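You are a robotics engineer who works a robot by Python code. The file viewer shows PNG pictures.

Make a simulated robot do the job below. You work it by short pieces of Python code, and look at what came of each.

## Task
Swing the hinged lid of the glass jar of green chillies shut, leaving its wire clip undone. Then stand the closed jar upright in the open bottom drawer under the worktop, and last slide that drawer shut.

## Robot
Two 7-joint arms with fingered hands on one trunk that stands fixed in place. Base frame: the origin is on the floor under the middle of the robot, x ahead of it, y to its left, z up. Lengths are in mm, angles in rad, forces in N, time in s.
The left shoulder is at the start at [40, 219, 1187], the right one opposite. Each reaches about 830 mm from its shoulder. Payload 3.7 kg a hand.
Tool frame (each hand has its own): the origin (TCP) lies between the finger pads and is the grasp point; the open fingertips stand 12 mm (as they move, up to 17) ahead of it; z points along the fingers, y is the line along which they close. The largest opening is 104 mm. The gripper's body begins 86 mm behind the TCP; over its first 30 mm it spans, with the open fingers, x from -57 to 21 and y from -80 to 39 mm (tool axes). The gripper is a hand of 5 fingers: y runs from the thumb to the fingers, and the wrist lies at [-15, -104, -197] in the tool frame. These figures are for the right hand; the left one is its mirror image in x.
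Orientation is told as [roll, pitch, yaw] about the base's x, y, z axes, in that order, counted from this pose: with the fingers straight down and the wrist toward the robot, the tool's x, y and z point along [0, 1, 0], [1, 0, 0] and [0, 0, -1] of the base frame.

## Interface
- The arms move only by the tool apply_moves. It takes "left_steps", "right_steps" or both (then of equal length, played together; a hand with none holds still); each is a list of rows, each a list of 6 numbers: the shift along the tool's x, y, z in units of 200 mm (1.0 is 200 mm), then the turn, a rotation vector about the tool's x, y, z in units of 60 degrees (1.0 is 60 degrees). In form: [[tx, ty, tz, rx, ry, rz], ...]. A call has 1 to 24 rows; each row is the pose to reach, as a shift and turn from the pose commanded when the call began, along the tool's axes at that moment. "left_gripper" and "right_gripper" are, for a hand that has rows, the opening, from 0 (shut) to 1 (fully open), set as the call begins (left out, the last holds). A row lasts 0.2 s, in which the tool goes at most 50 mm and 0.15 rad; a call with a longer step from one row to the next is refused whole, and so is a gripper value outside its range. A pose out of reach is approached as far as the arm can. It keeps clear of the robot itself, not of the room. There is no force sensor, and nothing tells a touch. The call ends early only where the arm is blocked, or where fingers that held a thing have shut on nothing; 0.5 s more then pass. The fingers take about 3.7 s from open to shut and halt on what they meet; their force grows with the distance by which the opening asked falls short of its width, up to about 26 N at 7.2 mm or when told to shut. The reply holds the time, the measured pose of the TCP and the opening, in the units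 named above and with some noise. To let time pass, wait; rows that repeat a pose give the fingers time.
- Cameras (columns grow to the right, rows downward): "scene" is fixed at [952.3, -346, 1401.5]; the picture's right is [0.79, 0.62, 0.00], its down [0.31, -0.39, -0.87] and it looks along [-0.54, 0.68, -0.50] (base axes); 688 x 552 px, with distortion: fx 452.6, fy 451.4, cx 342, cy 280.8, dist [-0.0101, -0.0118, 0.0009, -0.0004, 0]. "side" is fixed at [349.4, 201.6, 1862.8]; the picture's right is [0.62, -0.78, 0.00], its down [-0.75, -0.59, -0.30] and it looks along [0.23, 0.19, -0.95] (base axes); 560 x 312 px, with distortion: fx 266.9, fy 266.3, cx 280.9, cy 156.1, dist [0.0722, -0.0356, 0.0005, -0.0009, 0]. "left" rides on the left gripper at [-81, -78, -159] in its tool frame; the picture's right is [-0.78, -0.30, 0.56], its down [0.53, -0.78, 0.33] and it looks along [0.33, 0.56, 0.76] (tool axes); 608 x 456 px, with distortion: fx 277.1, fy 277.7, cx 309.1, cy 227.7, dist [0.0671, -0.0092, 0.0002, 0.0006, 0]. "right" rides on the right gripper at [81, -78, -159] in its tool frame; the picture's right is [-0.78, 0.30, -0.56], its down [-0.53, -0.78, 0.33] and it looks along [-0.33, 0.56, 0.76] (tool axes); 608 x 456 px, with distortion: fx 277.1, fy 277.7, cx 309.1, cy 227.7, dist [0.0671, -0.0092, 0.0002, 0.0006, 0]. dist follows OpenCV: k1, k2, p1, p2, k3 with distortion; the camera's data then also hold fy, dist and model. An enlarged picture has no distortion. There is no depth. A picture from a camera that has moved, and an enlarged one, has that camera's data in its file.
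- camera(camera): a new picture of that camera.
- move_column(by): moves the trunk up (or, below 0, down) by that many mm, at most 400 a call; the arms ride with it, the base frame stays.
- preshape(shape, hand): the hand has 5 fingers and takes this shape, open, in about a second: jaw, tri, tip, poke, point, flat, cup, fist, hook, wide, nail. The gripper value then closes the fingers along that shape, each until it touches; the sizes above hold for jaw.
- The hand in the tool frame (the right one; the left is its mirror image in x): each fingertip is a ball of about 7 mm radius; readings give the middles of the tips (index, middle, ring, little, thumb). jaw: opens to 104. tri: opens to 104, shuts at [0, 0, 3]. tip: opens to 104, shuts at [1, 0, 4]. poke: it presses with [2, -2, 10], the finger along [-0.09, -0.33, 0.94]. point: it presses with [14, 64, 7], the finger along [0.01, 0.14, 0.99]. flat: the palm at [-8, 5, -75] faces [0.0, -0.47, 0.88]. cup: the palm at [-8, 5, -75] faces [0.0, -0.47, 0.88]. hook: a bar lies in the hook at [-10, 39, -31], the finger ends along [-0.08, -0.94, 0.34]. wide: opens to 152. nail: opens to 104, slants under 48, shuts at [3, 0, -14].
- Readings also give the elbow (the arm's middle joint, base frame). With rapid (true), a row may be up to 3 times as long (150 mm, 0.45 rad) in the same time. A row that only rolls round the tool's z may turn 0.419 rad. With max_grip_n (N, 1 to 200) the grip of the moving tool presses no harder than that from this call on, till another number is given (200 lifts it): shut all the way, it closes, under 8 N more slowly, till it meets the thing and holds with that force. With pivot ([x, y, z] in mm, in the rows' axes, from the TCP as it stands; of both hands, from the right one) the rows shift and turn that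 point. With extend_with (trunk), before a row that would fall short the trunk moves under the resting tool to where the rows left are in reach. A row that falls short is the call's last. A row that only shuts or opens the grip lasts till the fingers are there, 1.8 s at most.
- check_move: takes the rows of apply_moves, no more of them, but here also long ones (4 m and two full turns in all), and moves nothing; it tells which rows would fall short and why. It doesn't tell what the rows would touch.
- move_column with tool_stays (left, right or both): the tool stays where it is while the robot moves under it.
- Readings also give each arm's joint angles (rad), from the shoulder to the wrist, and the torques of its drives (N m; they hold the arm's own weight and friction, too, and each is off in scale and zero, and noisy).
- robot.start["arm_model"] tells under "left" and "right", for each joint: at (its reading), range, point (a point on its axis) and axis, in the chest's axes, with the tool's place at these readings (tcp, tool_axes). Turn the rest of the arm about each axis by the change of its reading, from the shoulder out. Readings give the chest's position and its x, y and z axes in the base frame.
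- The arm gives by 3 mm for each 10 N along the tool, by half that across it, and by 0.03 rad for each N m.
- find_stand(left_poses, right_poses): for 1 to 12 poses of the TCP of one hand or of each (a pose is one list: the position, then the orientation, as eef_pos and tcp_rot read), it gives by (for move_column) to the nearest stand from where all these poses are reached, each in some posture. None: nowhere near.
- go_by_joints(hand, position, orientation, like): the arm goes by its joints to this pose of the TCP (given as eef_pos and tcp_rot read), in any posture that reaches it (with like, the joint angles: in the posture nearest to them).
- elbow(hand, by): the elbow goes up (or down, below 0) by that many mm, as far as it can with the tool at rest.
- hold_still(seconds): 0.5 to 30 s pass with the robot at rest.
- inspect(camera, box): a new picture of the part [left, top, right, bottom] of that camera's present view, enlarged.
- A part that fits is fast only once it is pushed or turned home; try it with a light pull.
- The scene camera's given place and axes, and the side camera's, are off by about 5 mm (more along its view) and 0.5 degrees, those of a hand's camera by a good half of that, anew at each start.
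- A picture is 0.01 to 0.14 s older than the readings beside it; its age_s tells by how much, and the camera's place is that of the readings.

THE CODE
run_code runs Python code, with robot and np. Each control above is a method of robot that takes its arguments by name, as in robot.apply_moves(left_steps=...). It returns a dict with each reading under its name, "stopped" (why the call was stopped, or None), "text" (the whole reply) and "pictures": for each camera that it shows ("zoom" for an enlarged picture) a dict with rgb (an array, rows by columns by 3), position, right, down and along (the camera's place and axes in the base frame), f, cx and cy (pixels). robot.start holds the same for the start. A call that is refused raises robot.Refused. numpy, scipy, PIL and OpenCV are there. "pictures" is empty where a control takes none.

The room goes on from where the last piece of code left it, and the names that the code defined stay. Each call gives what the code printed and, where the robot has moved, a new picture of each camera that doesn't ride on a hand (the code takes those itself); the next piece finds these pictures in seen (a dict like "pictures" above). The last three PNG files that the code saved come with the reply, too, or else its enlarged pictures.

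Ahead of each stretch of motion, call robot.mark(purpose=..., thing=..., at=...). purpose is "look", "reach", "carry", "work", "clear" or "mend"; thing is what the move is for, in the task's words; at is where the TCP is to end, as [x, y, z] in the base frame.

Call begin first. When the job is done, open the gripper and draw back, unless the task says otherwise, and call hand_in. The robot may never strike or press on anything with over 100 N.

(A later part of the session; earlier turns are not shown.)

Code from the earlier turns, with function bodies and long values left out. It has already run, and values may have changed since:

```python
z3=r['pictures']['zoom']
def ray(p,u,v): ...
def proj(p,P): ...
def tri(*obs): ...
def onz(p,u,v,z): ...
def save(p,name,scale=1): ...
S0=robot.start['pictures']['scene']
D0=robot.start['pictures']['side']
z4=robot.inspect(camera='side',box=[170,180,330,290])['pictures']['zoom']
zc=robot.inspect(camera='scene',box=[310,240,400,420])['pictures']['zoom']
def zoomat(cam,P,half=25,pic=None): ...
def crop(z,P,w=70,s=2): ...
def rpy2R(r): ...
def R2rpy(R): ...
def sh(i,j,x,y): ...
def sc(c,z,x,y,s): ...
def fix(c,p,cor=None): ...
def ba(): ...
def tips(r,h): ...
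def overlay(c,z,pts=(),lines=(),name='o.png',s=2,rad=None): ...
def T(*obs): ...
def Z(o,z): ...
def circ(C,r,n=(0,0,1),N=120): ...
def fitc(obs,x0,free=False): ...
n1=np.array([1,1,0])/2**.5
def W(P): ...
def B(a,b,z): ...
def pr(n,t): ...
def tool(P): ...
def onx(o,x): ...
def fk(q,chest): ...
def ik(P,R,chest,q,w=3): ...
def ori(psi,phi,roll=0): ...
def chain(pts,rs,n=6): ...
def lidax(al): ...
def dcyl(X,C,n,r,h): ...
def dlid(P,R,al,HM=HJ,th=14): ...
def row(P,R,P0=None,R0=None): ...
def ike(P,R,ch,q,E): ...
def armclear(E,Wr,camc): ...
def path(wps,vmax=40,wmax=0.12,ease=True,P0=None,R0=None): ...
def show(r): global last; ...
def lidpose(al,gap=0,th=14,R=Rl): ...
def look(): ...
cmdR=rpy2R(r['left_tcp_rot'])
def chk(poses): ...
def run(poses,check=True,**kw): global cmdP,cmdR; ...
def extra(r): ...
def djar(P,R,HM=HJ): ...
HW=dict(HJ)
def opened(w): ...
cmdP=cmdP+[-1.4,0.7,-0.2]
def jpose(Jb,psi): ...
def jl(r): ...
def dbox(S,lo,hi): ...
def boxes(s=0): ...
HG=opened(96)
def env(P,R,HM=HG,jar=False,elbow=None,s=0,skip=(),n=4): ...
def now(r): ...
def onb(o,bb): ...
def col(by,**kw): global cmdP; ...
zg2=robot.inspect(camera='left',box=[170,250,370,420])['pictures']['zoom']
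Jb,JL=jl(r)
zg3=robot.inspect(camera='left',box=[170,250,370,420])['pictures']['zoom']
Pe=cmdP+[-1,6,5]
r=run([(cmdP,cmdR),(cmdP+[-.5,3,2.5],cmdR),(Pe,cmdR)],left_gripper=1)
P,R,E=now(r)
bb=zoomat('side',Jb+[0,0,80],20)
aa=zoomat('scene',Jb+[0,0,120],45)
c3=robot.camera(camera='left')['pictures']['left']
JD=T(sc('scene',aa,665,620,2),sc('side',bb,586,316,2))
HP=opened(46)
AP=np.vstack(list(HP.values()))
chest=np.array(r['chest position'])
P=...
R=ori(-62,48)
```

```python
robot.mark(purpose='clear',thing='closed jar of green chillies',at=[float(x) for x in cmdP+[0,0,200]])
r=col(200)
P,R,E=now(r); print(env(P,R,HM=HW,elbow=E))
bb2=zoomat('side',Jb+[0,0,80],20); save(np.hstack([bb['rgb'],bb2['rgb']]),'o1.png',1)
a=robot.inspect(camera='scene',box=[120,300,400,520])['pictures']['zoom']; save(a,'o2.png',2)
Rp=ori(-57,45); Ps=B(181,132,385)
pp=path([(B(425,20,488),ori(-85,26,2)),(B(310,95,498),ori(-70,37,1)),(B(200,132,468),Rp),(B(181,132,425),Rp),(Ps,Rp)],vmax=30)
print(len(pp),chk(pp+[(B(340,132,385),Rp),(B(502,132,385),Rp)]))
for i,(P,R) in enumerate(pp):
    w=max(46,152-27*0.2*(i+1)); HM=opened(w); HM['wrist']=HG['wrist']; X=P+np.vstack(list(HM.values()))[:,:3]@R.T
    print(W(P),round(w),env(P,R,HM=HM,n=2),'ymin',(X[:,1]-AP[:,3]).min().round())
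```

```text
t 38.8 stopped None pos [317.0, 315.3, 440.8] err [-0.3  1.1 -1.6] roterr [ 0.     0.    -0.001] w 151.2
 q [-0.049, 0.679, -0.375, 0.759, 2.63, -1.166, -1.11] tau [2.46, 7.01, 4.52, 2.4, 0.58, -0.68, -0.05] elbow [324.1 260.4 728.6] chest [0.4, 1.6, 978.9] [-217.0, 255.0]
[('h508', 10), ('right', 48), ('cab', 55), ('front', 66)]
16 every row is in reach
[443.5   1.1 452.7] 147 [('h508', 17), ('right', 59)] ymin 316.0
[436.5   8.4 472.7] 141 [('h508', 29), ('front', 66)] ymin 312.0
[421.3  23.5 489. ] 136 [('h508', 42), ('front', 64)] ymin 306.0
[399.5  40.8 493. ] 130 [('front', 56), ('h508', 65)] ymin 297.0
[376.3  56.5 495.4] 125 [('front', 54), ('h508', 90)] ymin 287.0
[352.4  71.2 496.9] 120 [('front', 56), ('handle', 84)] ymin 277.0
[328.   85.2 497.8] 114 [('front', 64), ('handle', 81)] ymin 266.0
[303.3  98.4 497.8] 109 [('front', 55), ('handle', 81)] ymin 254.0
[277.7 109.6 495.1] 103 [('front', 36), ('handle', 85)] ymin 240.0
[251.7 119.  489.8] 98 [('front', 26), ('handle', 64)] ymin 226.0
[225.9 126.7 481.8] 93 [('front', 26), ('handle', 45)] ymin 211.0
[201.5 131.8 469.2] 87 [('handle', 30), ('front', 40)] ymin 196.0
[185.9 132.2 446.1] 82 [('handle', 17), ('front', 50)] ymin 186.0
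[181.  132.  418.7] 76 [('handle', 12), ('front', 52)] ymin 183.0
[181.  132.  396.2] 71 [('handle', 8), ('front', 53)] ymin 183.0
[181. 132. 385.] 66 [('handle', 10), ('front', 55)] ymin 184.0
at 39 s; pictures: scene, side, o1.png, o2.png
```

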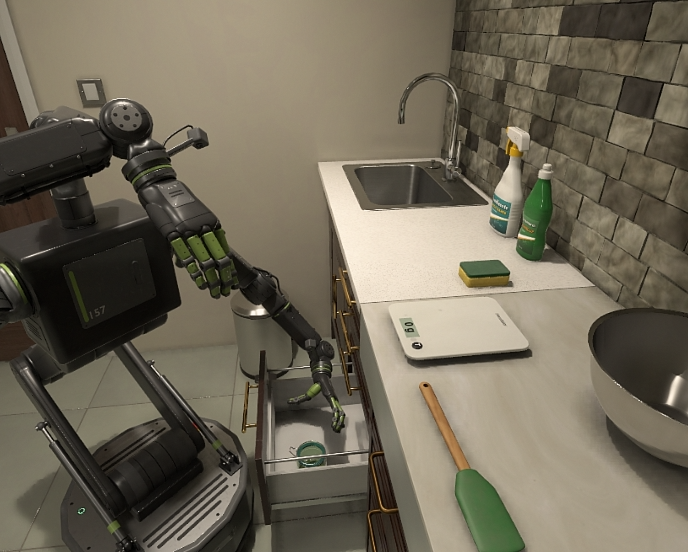

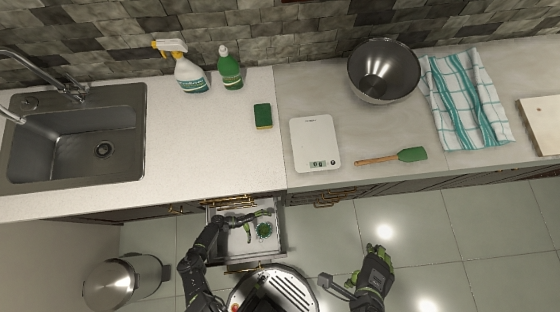

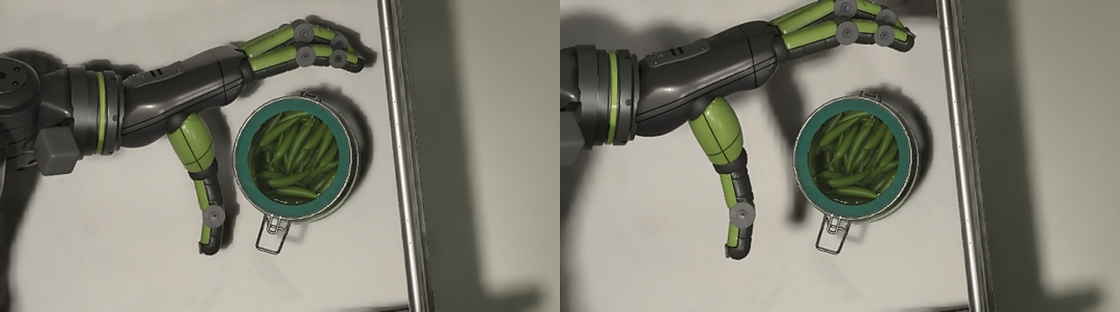

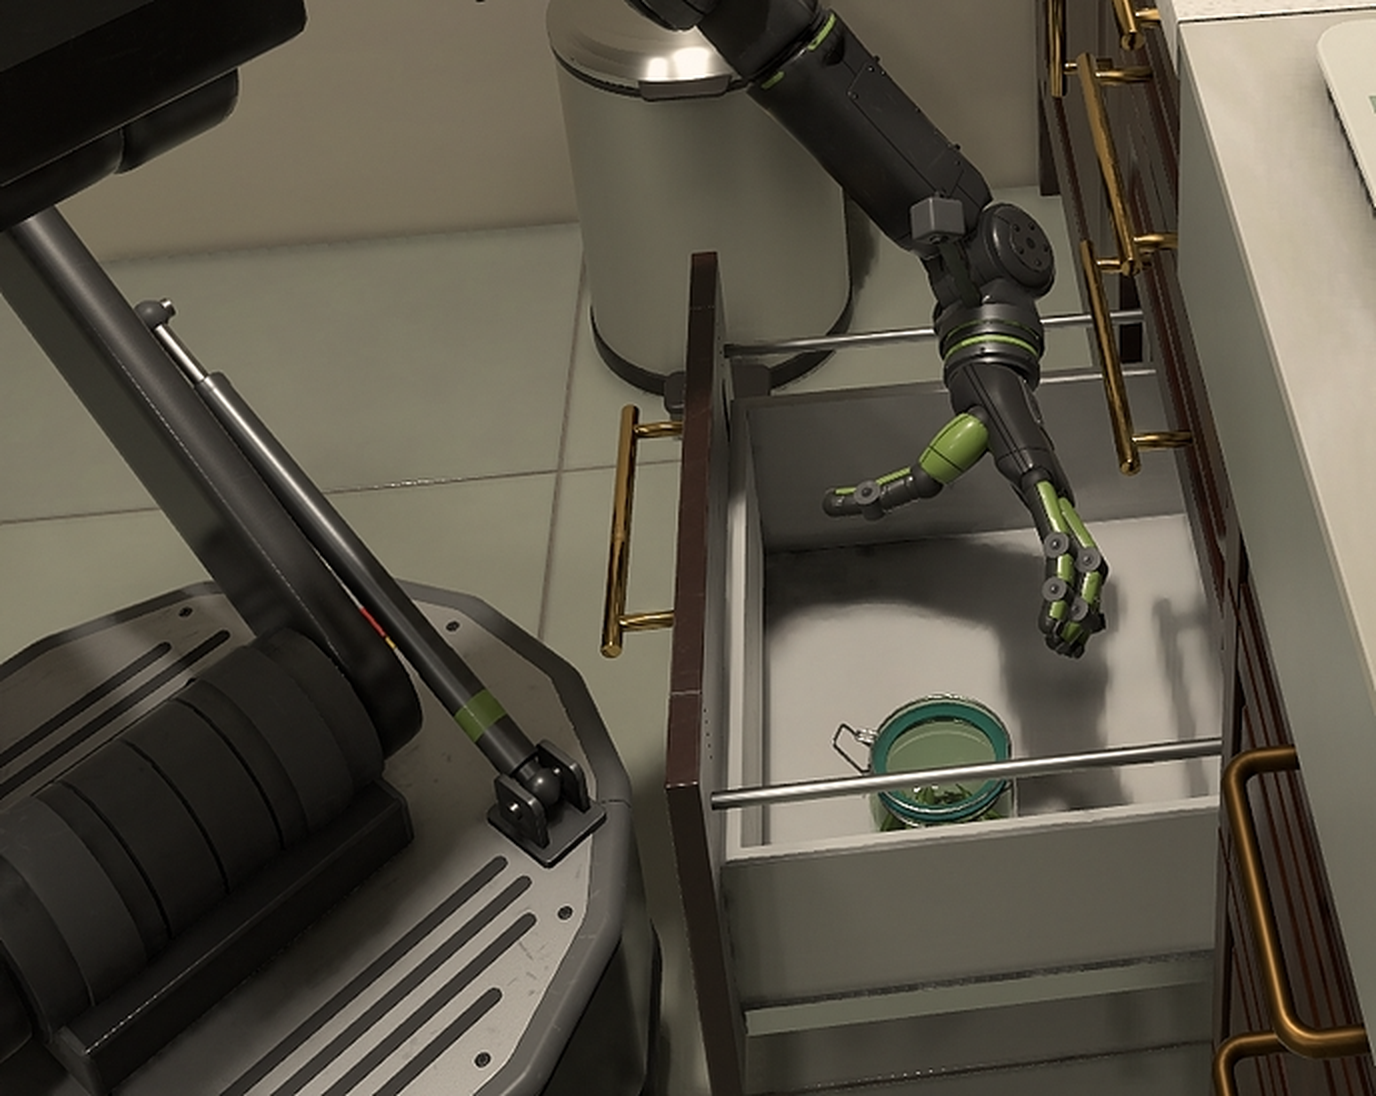

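```python
Ps=B(180,138,385)
pp=path([(B(425,20,486),ori(-85,26,2)),(B(310,98,498),ori(-70,37,1)),(B(200,138,468),Rp),(B(180,138,425),Rp),(Ps,Rp)],vmax=26)
robot.mark(purpose='reach',thing='handle of the bottom drawer',at=[float(x) for x in Ps])
r=run(pp,left_gripper=0.3); print(r['left_fingertips'])
a=robot.inspect(camera='scene',box=[140,330,330,480])['pictures']['zoom']; save(a,'o1.png',2)
b=robot.inspect(camera='side',box=[160,205,300,310])['pictures']['zoom']; save(b,'o2.png',2)
c=robot.camera(camera='left')['pictures']['left']; save(np.clip(c['rgb']*1.3,0,255),'o3.png',2)
```

```text
t 42.8 stopped None pos [29.0, 225.0, 382.1] err [-0.7  0.1 -2.9] roterr [ 0.005 -0.005 -0.003] w 45.9
 q [-0.967, -0.033, 0.302, 1.312, 2.482, -0.764, -1.627] tau [-7.88, -0.06, 1.97, 2.39, 0.14, -0.77, 0.0] elbow [  2.8 299.2 787.8] chest [-1.7, 0.6, 980.3] [-217.0, 255.0]
  !! left joints allow a turn about the tool's z of: [2.094, -1.222]
[[-5.3, 29.9, 4.3], [12.1, 30.1, 3.4], [28.6, 29.6, 1.1], [42.0, 32.1, -11.9], [-0.2, -31.6, 3.2]]
at 43 s; pictures: scene, side, o1.png, o2.png, o3.png
```

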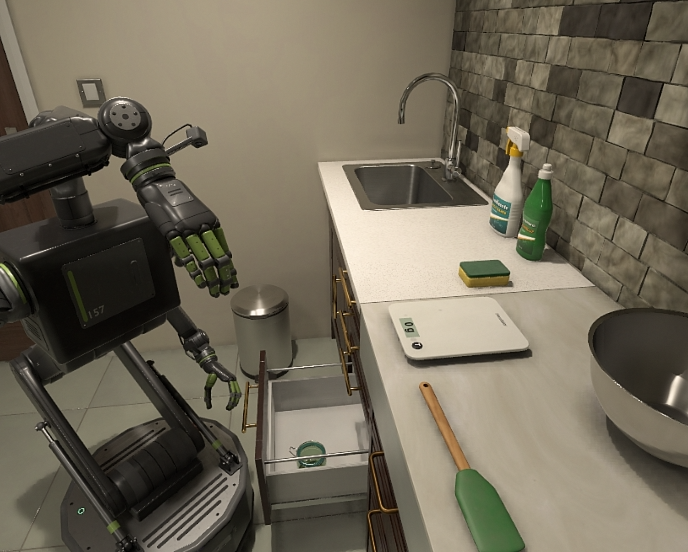

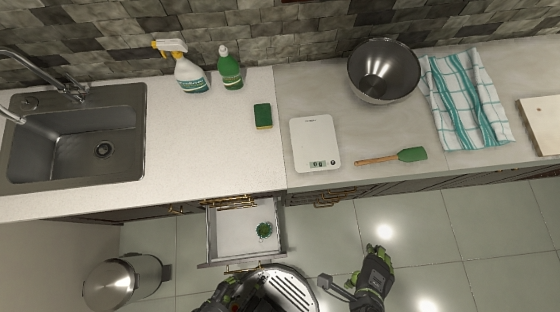

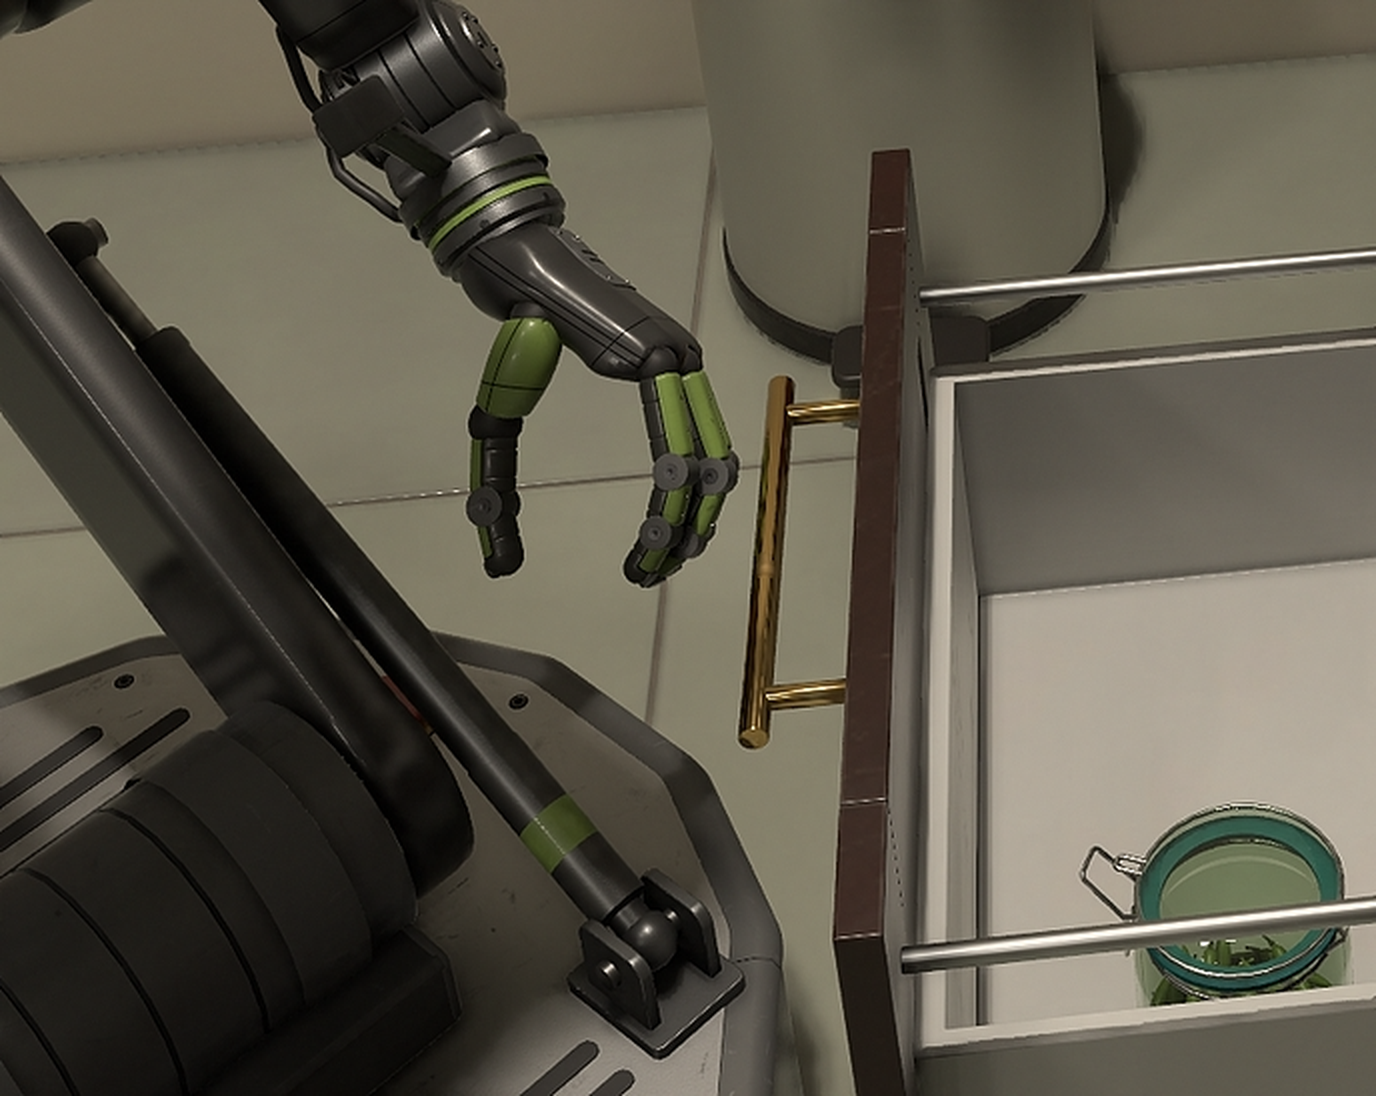

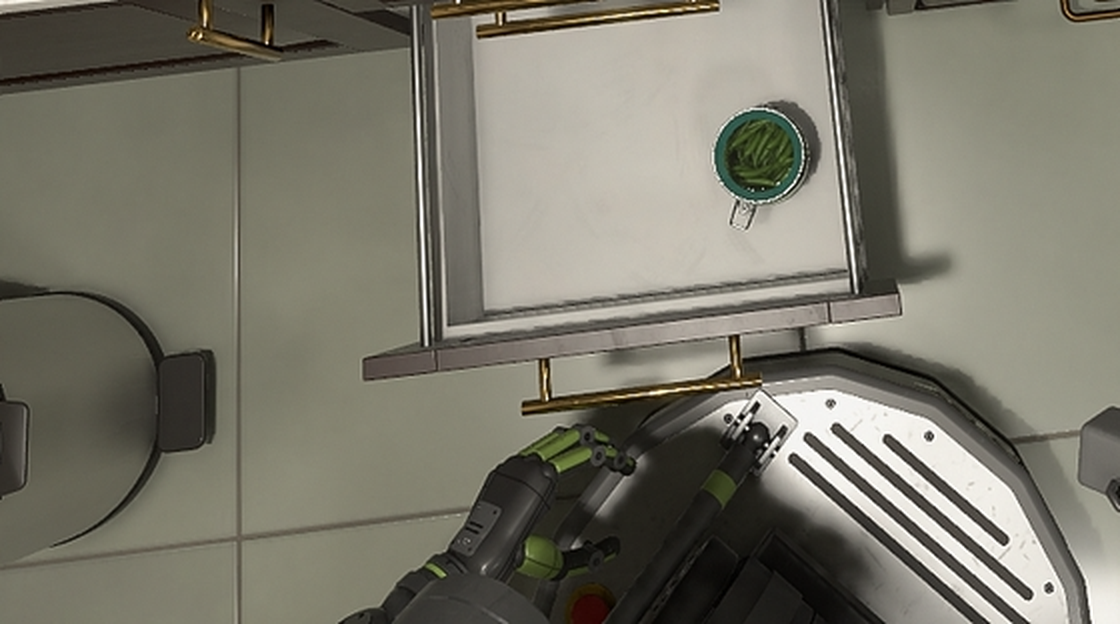

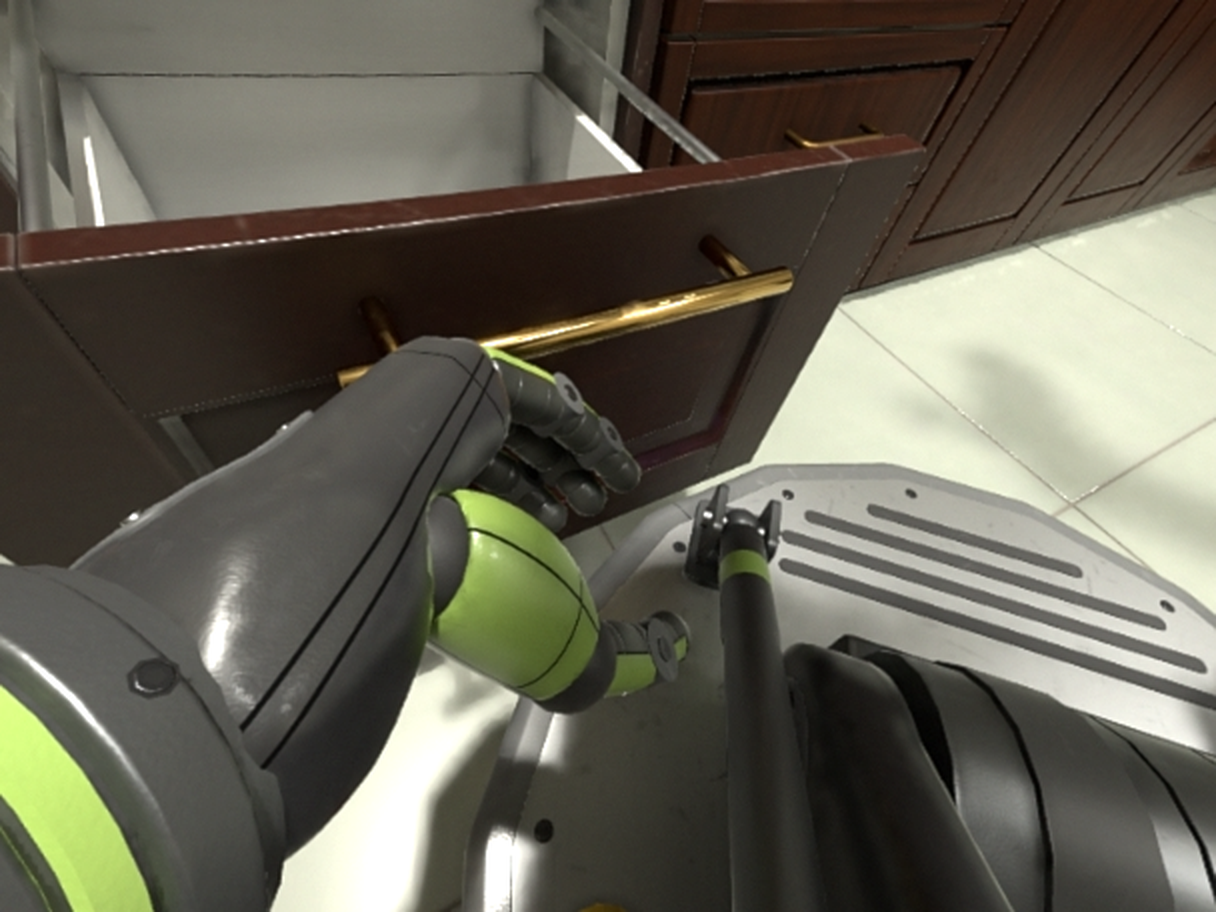

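```python
steps=[6,6,6,9,13,17,20,21,21,21,21,21,21,21,20,18,14,10,6]
A_=180+np.cumsum(steps); print(A_)
pp=[(B(a_,max(130,138-4*(i+1)),385),Rp) for i,a_ in enumerate(A_)]
print(chk(pp+[(B(502,130,385),Rp)]))
robot.mark(purpose='work',thing='bottom drawer',at=[float(x) for x in B(495,130,385)])
r=run(pp); print(r['left_fingertips'],W(r['left_eef_pos']))
a=robot.inspect(camera='scene',box=[290,310,410,470])['pictures']['zoom']; save(np.clip(a['rgb']*1.5,0,255),'o1.png',2)
b=robot.inspect(camera='side',box=[195,175,300,240])['pictures']['zoom']; save(np.clip(b['rgb']*1.3,0,255),'o2.png',2)
c=robot.camera(camera='left')['pictures']['left']; save(np.clip(c['rgb']*1.5,0,255),'o3.png',2)
```

```text
[186 192 198 207 220 237 257 278 299 320 341 362 383 404 424 442 456 466
 472]
every row is in reach
t 47.0 stopped None pos [240.9, 425.6, 382.9] err [-0.9 -0.1 -2.1] roterr [-0.001  0.001  0.   ] w 46.8
 q [-0.532, 0.489, 0.225, 1.093, 2.416, -0.609, -1.091] tau [-0.46, 7.32, 6.83, 4.13, 0.69, -0.26, 0.01] elbow [204.1 326.2 732.1] chest [-0.5, 2.0, 979.9] [-217.0, 255.0]
  !! left joints allow a turn about the tool's z of: [0.698, -0.873]
[[-5.3, 29.9, 4.3], [10.3, 31.4, 3.9], [28.6, 29.6, 1.1], [42.0, 32.1, -11.9], [-0.2, -31.6, 3.2]] [471.3 130.6 382.9]
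at 47 s; pictures: scene, side, o1.png, o2.png, o3.png
```

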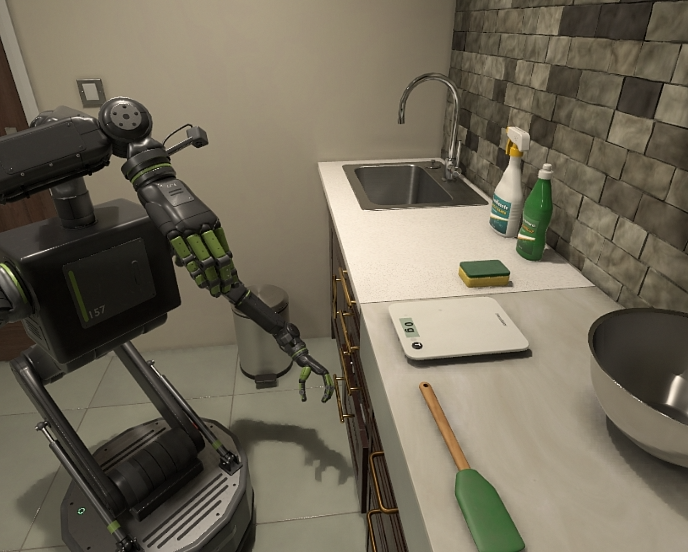

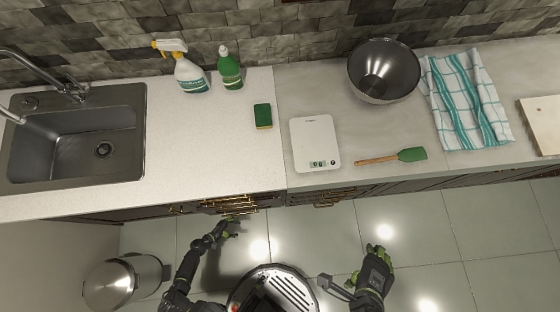

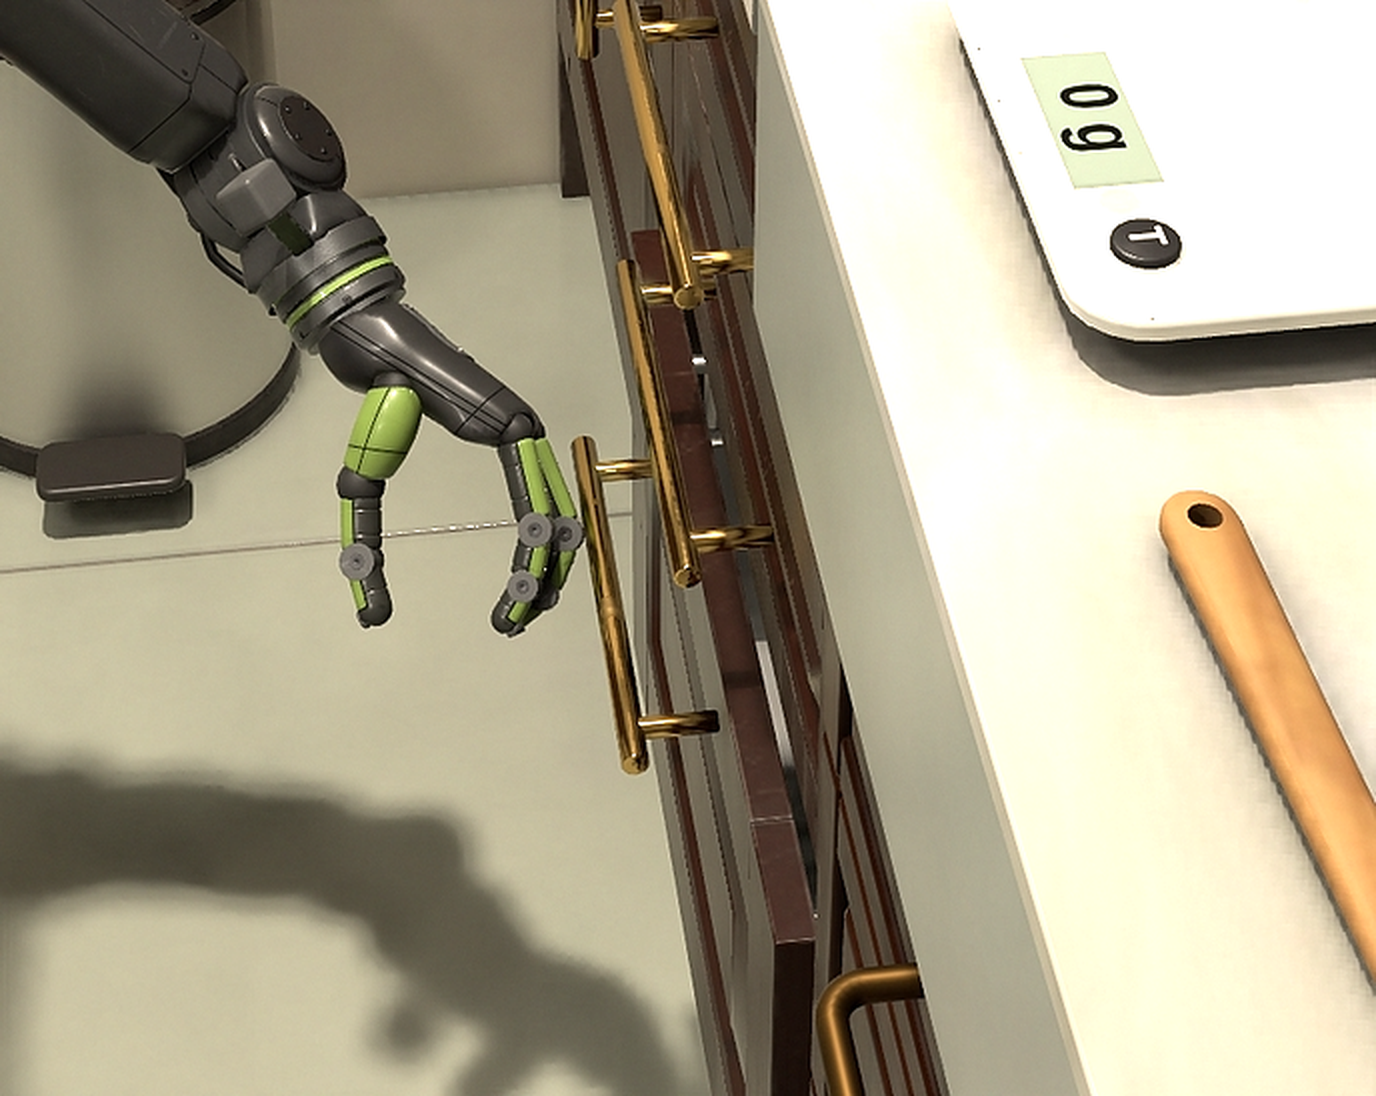

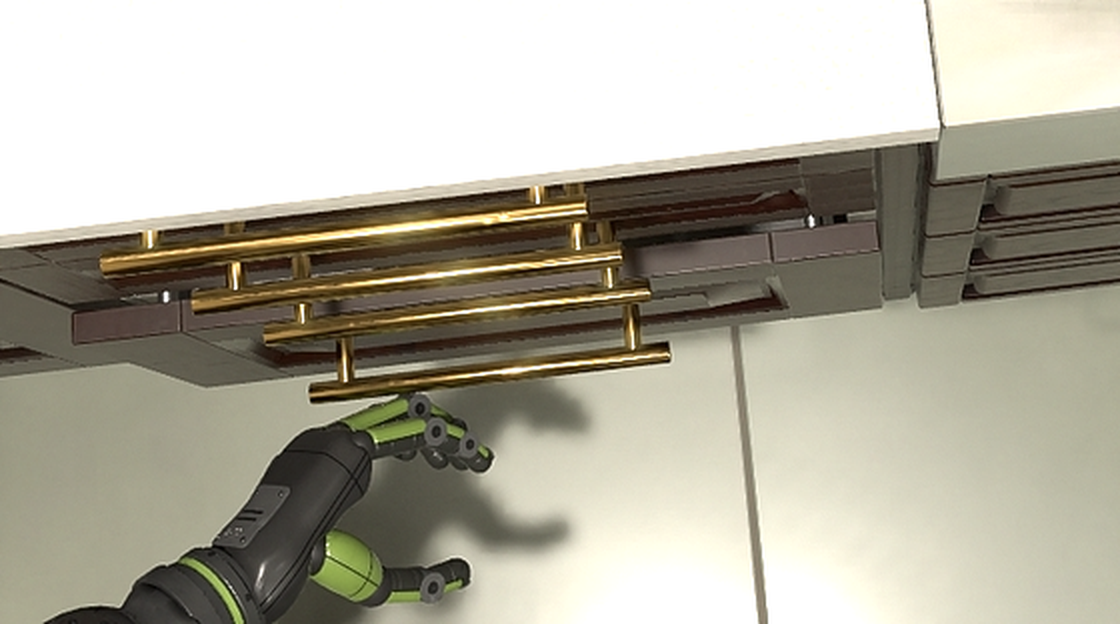

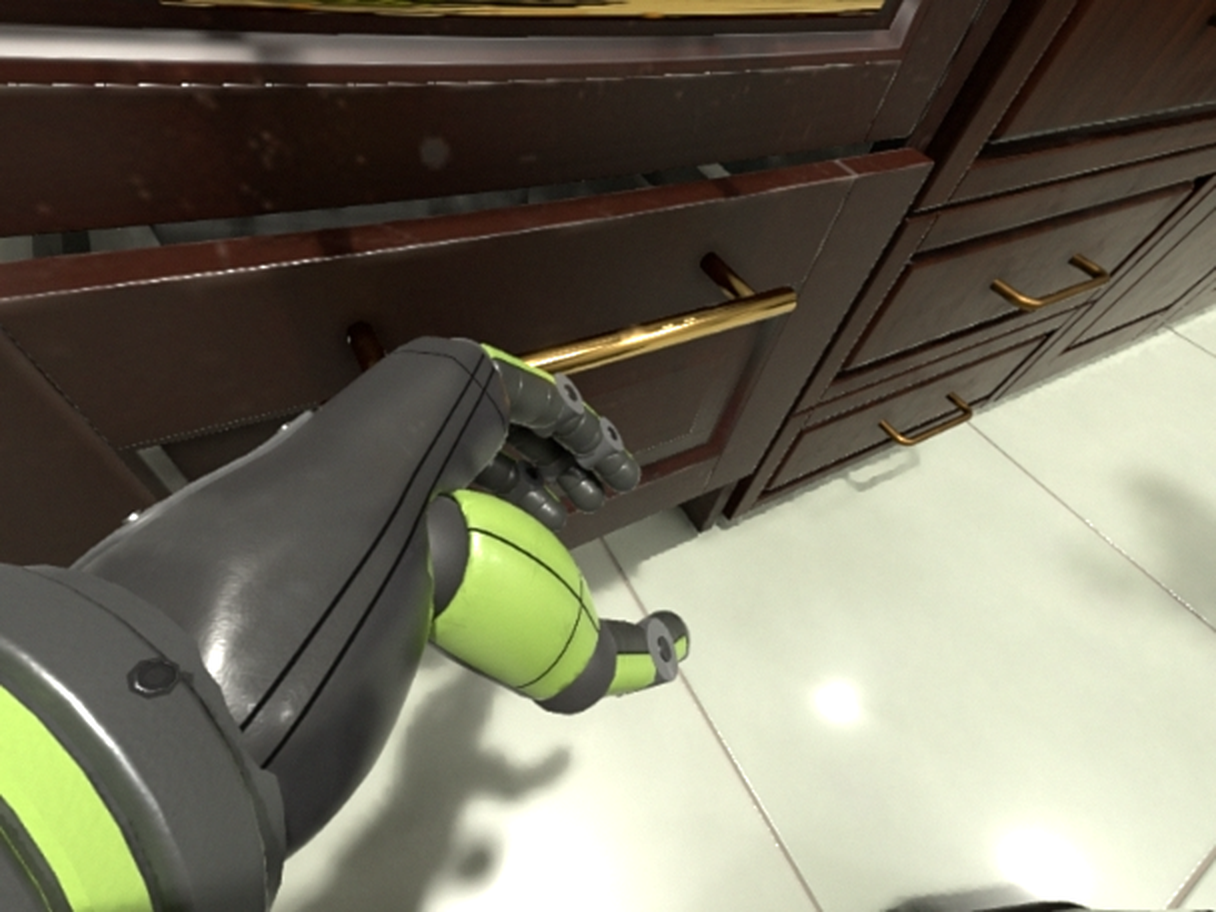

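```python
h4=pr('h4',T(sc('scene',a,635,764,2),sc('side',b,669,352,2))); h3=pr('h3',T(sc('scene',a,686,576,2),sc('side',b,649,291,2)))
rem=(h3-h4)@n1; print(rem)
assert 18<rem<32
tot=rem+2.5
pp=[(B(472+tot*f,130,385),Rp) for f in(.15,.35,.55,.72,.85,.94,1)]
r=run(pp); print(r['left_fingertips'],W(r['left_eef_pos']))
a=robot.inspect(camera='scene',box=[290,310,410,470])['pictures']['zoom']; save(np.clip(a['rgb']*1.5,0,255),'o1.png',2)
b=robot.inspect(camera='side',box=[195,175,300,240])['pictures']['zoom']; save(np.clip(b['rgb']*1.3,0,255),'o2.png',2)
c=robot.camera(camera='left')['pictures']['left']; save(np.clip(c['rgb']*1.5,0,255),'o3.png',2)
```

```text
h4 [383.4 389.1 404.6] [546.2   4.  404.6] [0.2, 0.2]
h3 [398.3 404.  508.5] [567.3   4.  508.5] [0.0, 0.0]
21.071782079359124
t 48.8 stopped None pos [257.4, 441.8, 383.6] err [-1.1 -0.5 -1.4] roterr [ 0.005 -0.004 -0.001] w 45.2
 q [-0.471, 0.52, 0.216, 1.026, 2.405, -0.632, -1.073] tau [0.06, 6.65, 6.38, 2.82, 0.57, -0.07, -0.06] elbow [221.5 315.9 730.5] chest [-0.7, 1.7, 979.8] [-217.0, 255.0]
  !! left joints allow a turn about the tool's z of: [0.524, -0.873]
[[-5.3, 29.9, 4.3], [11.2, 27.9, 4.1], [28.6, 29.6, 1.1], [42.0, 32.1, -11.9], [-0.2, -31.6, 3.2]] [494.4 130.4 383.6]
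at 49 s; pictures: scene, side, o1.png, o2.png, o3.png
```

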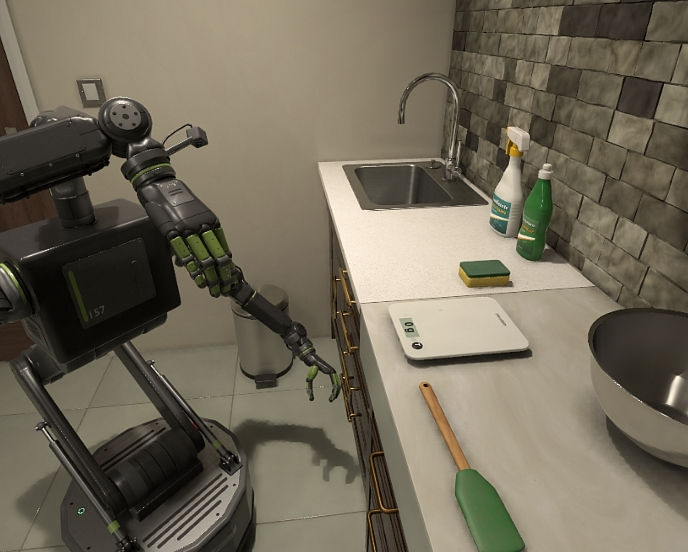

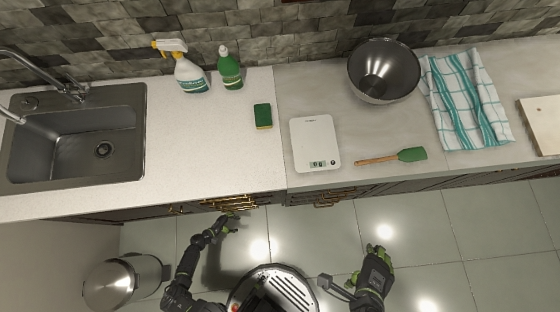

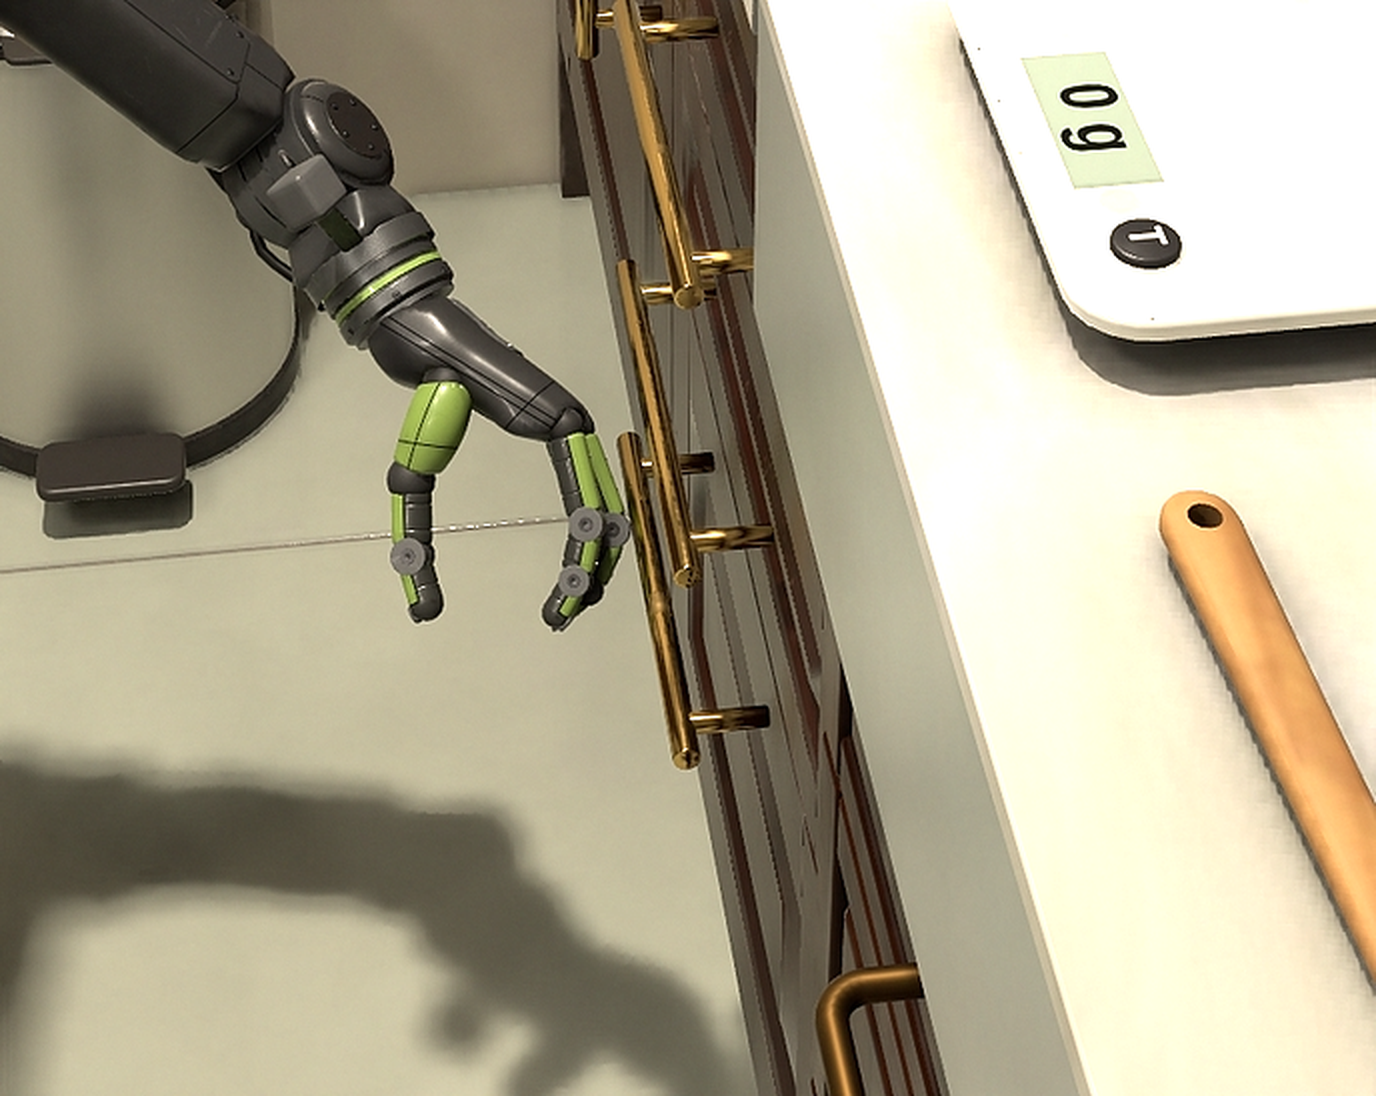

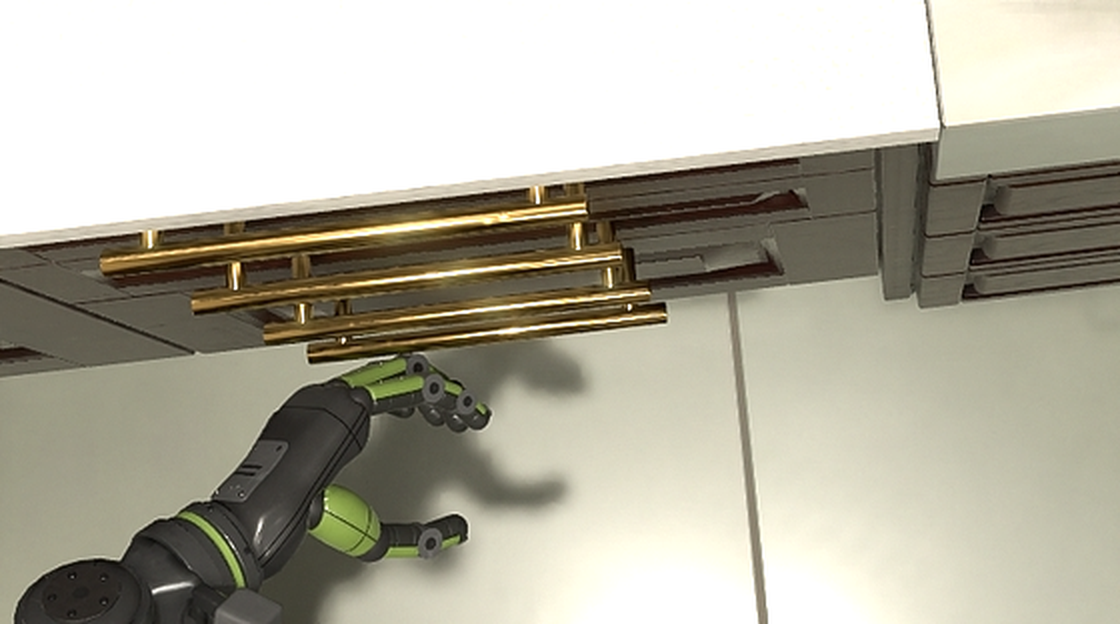

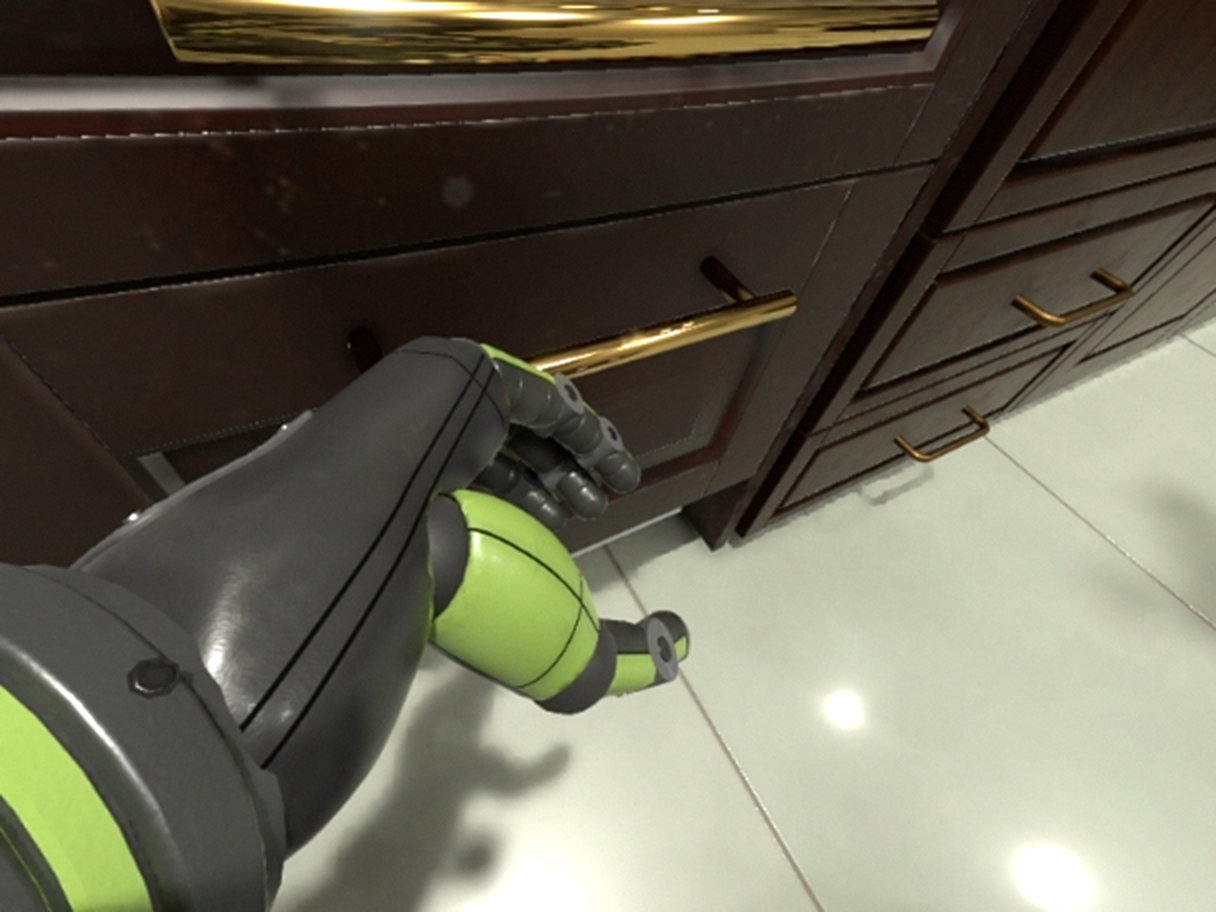

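```python
Pf=B(350,145,470)
robot.mark(purpose='clear',thing='bottom drawer',at=[float(x) for x in Pf])
r=run(path([(B(450,132,395),Rp),(Pf,Rp)],vmax=24),left_gripper=0.7)
a=robot.inspect(camera='scene',box=[290,310,410,470])['pictures']['zoom']; save(np.clip(a['rgb']*1.5,0,255),'o1.png',2)
b=robot.inspect(camera='side',box=[195,175,300,240])['pictures']['zoom']; save(np.clip(b['rgb']*1.3,0,255),'o2.png',2)
S1=robot.camera(camera='scene')['pictures']['scene']; save(np.clip(np.abs(S1['rgb'].astype(int)-S0['rgb'])*3,0,255),'o3.png')
pr('h4 when pressed',T(sc('scene',a,686,759,2),sc('side',b,666,312,2)))
```

```text
t 51.0 stopped None pos [145.0, 350.2, 469.2] err [ 0.   0.2 -0.8] roterr [ 0.008 -0.002 -0.001] w 105.2
 q [-1.026, 0.318, 0.361, 1.695, 2.342, -0.476, -1.031] tau [-5.44, 1.58, 4.91, 3.6, 0.32, -0.49, -0.01] elbow [ 84.1 373.6 808.6] chest [-1.6, 1.8, 978.7] [-217.0, 255.0]
  !! left joints allow a turn about the tool's z of: [2.618, -0.349]
h4 when pressed [399.1 404.3 405. ] [568.1   3.7 405. ] [0.1, 0.1]
at 51 s; pictures: scene, side, o1.png, o2.png, o3.png
```

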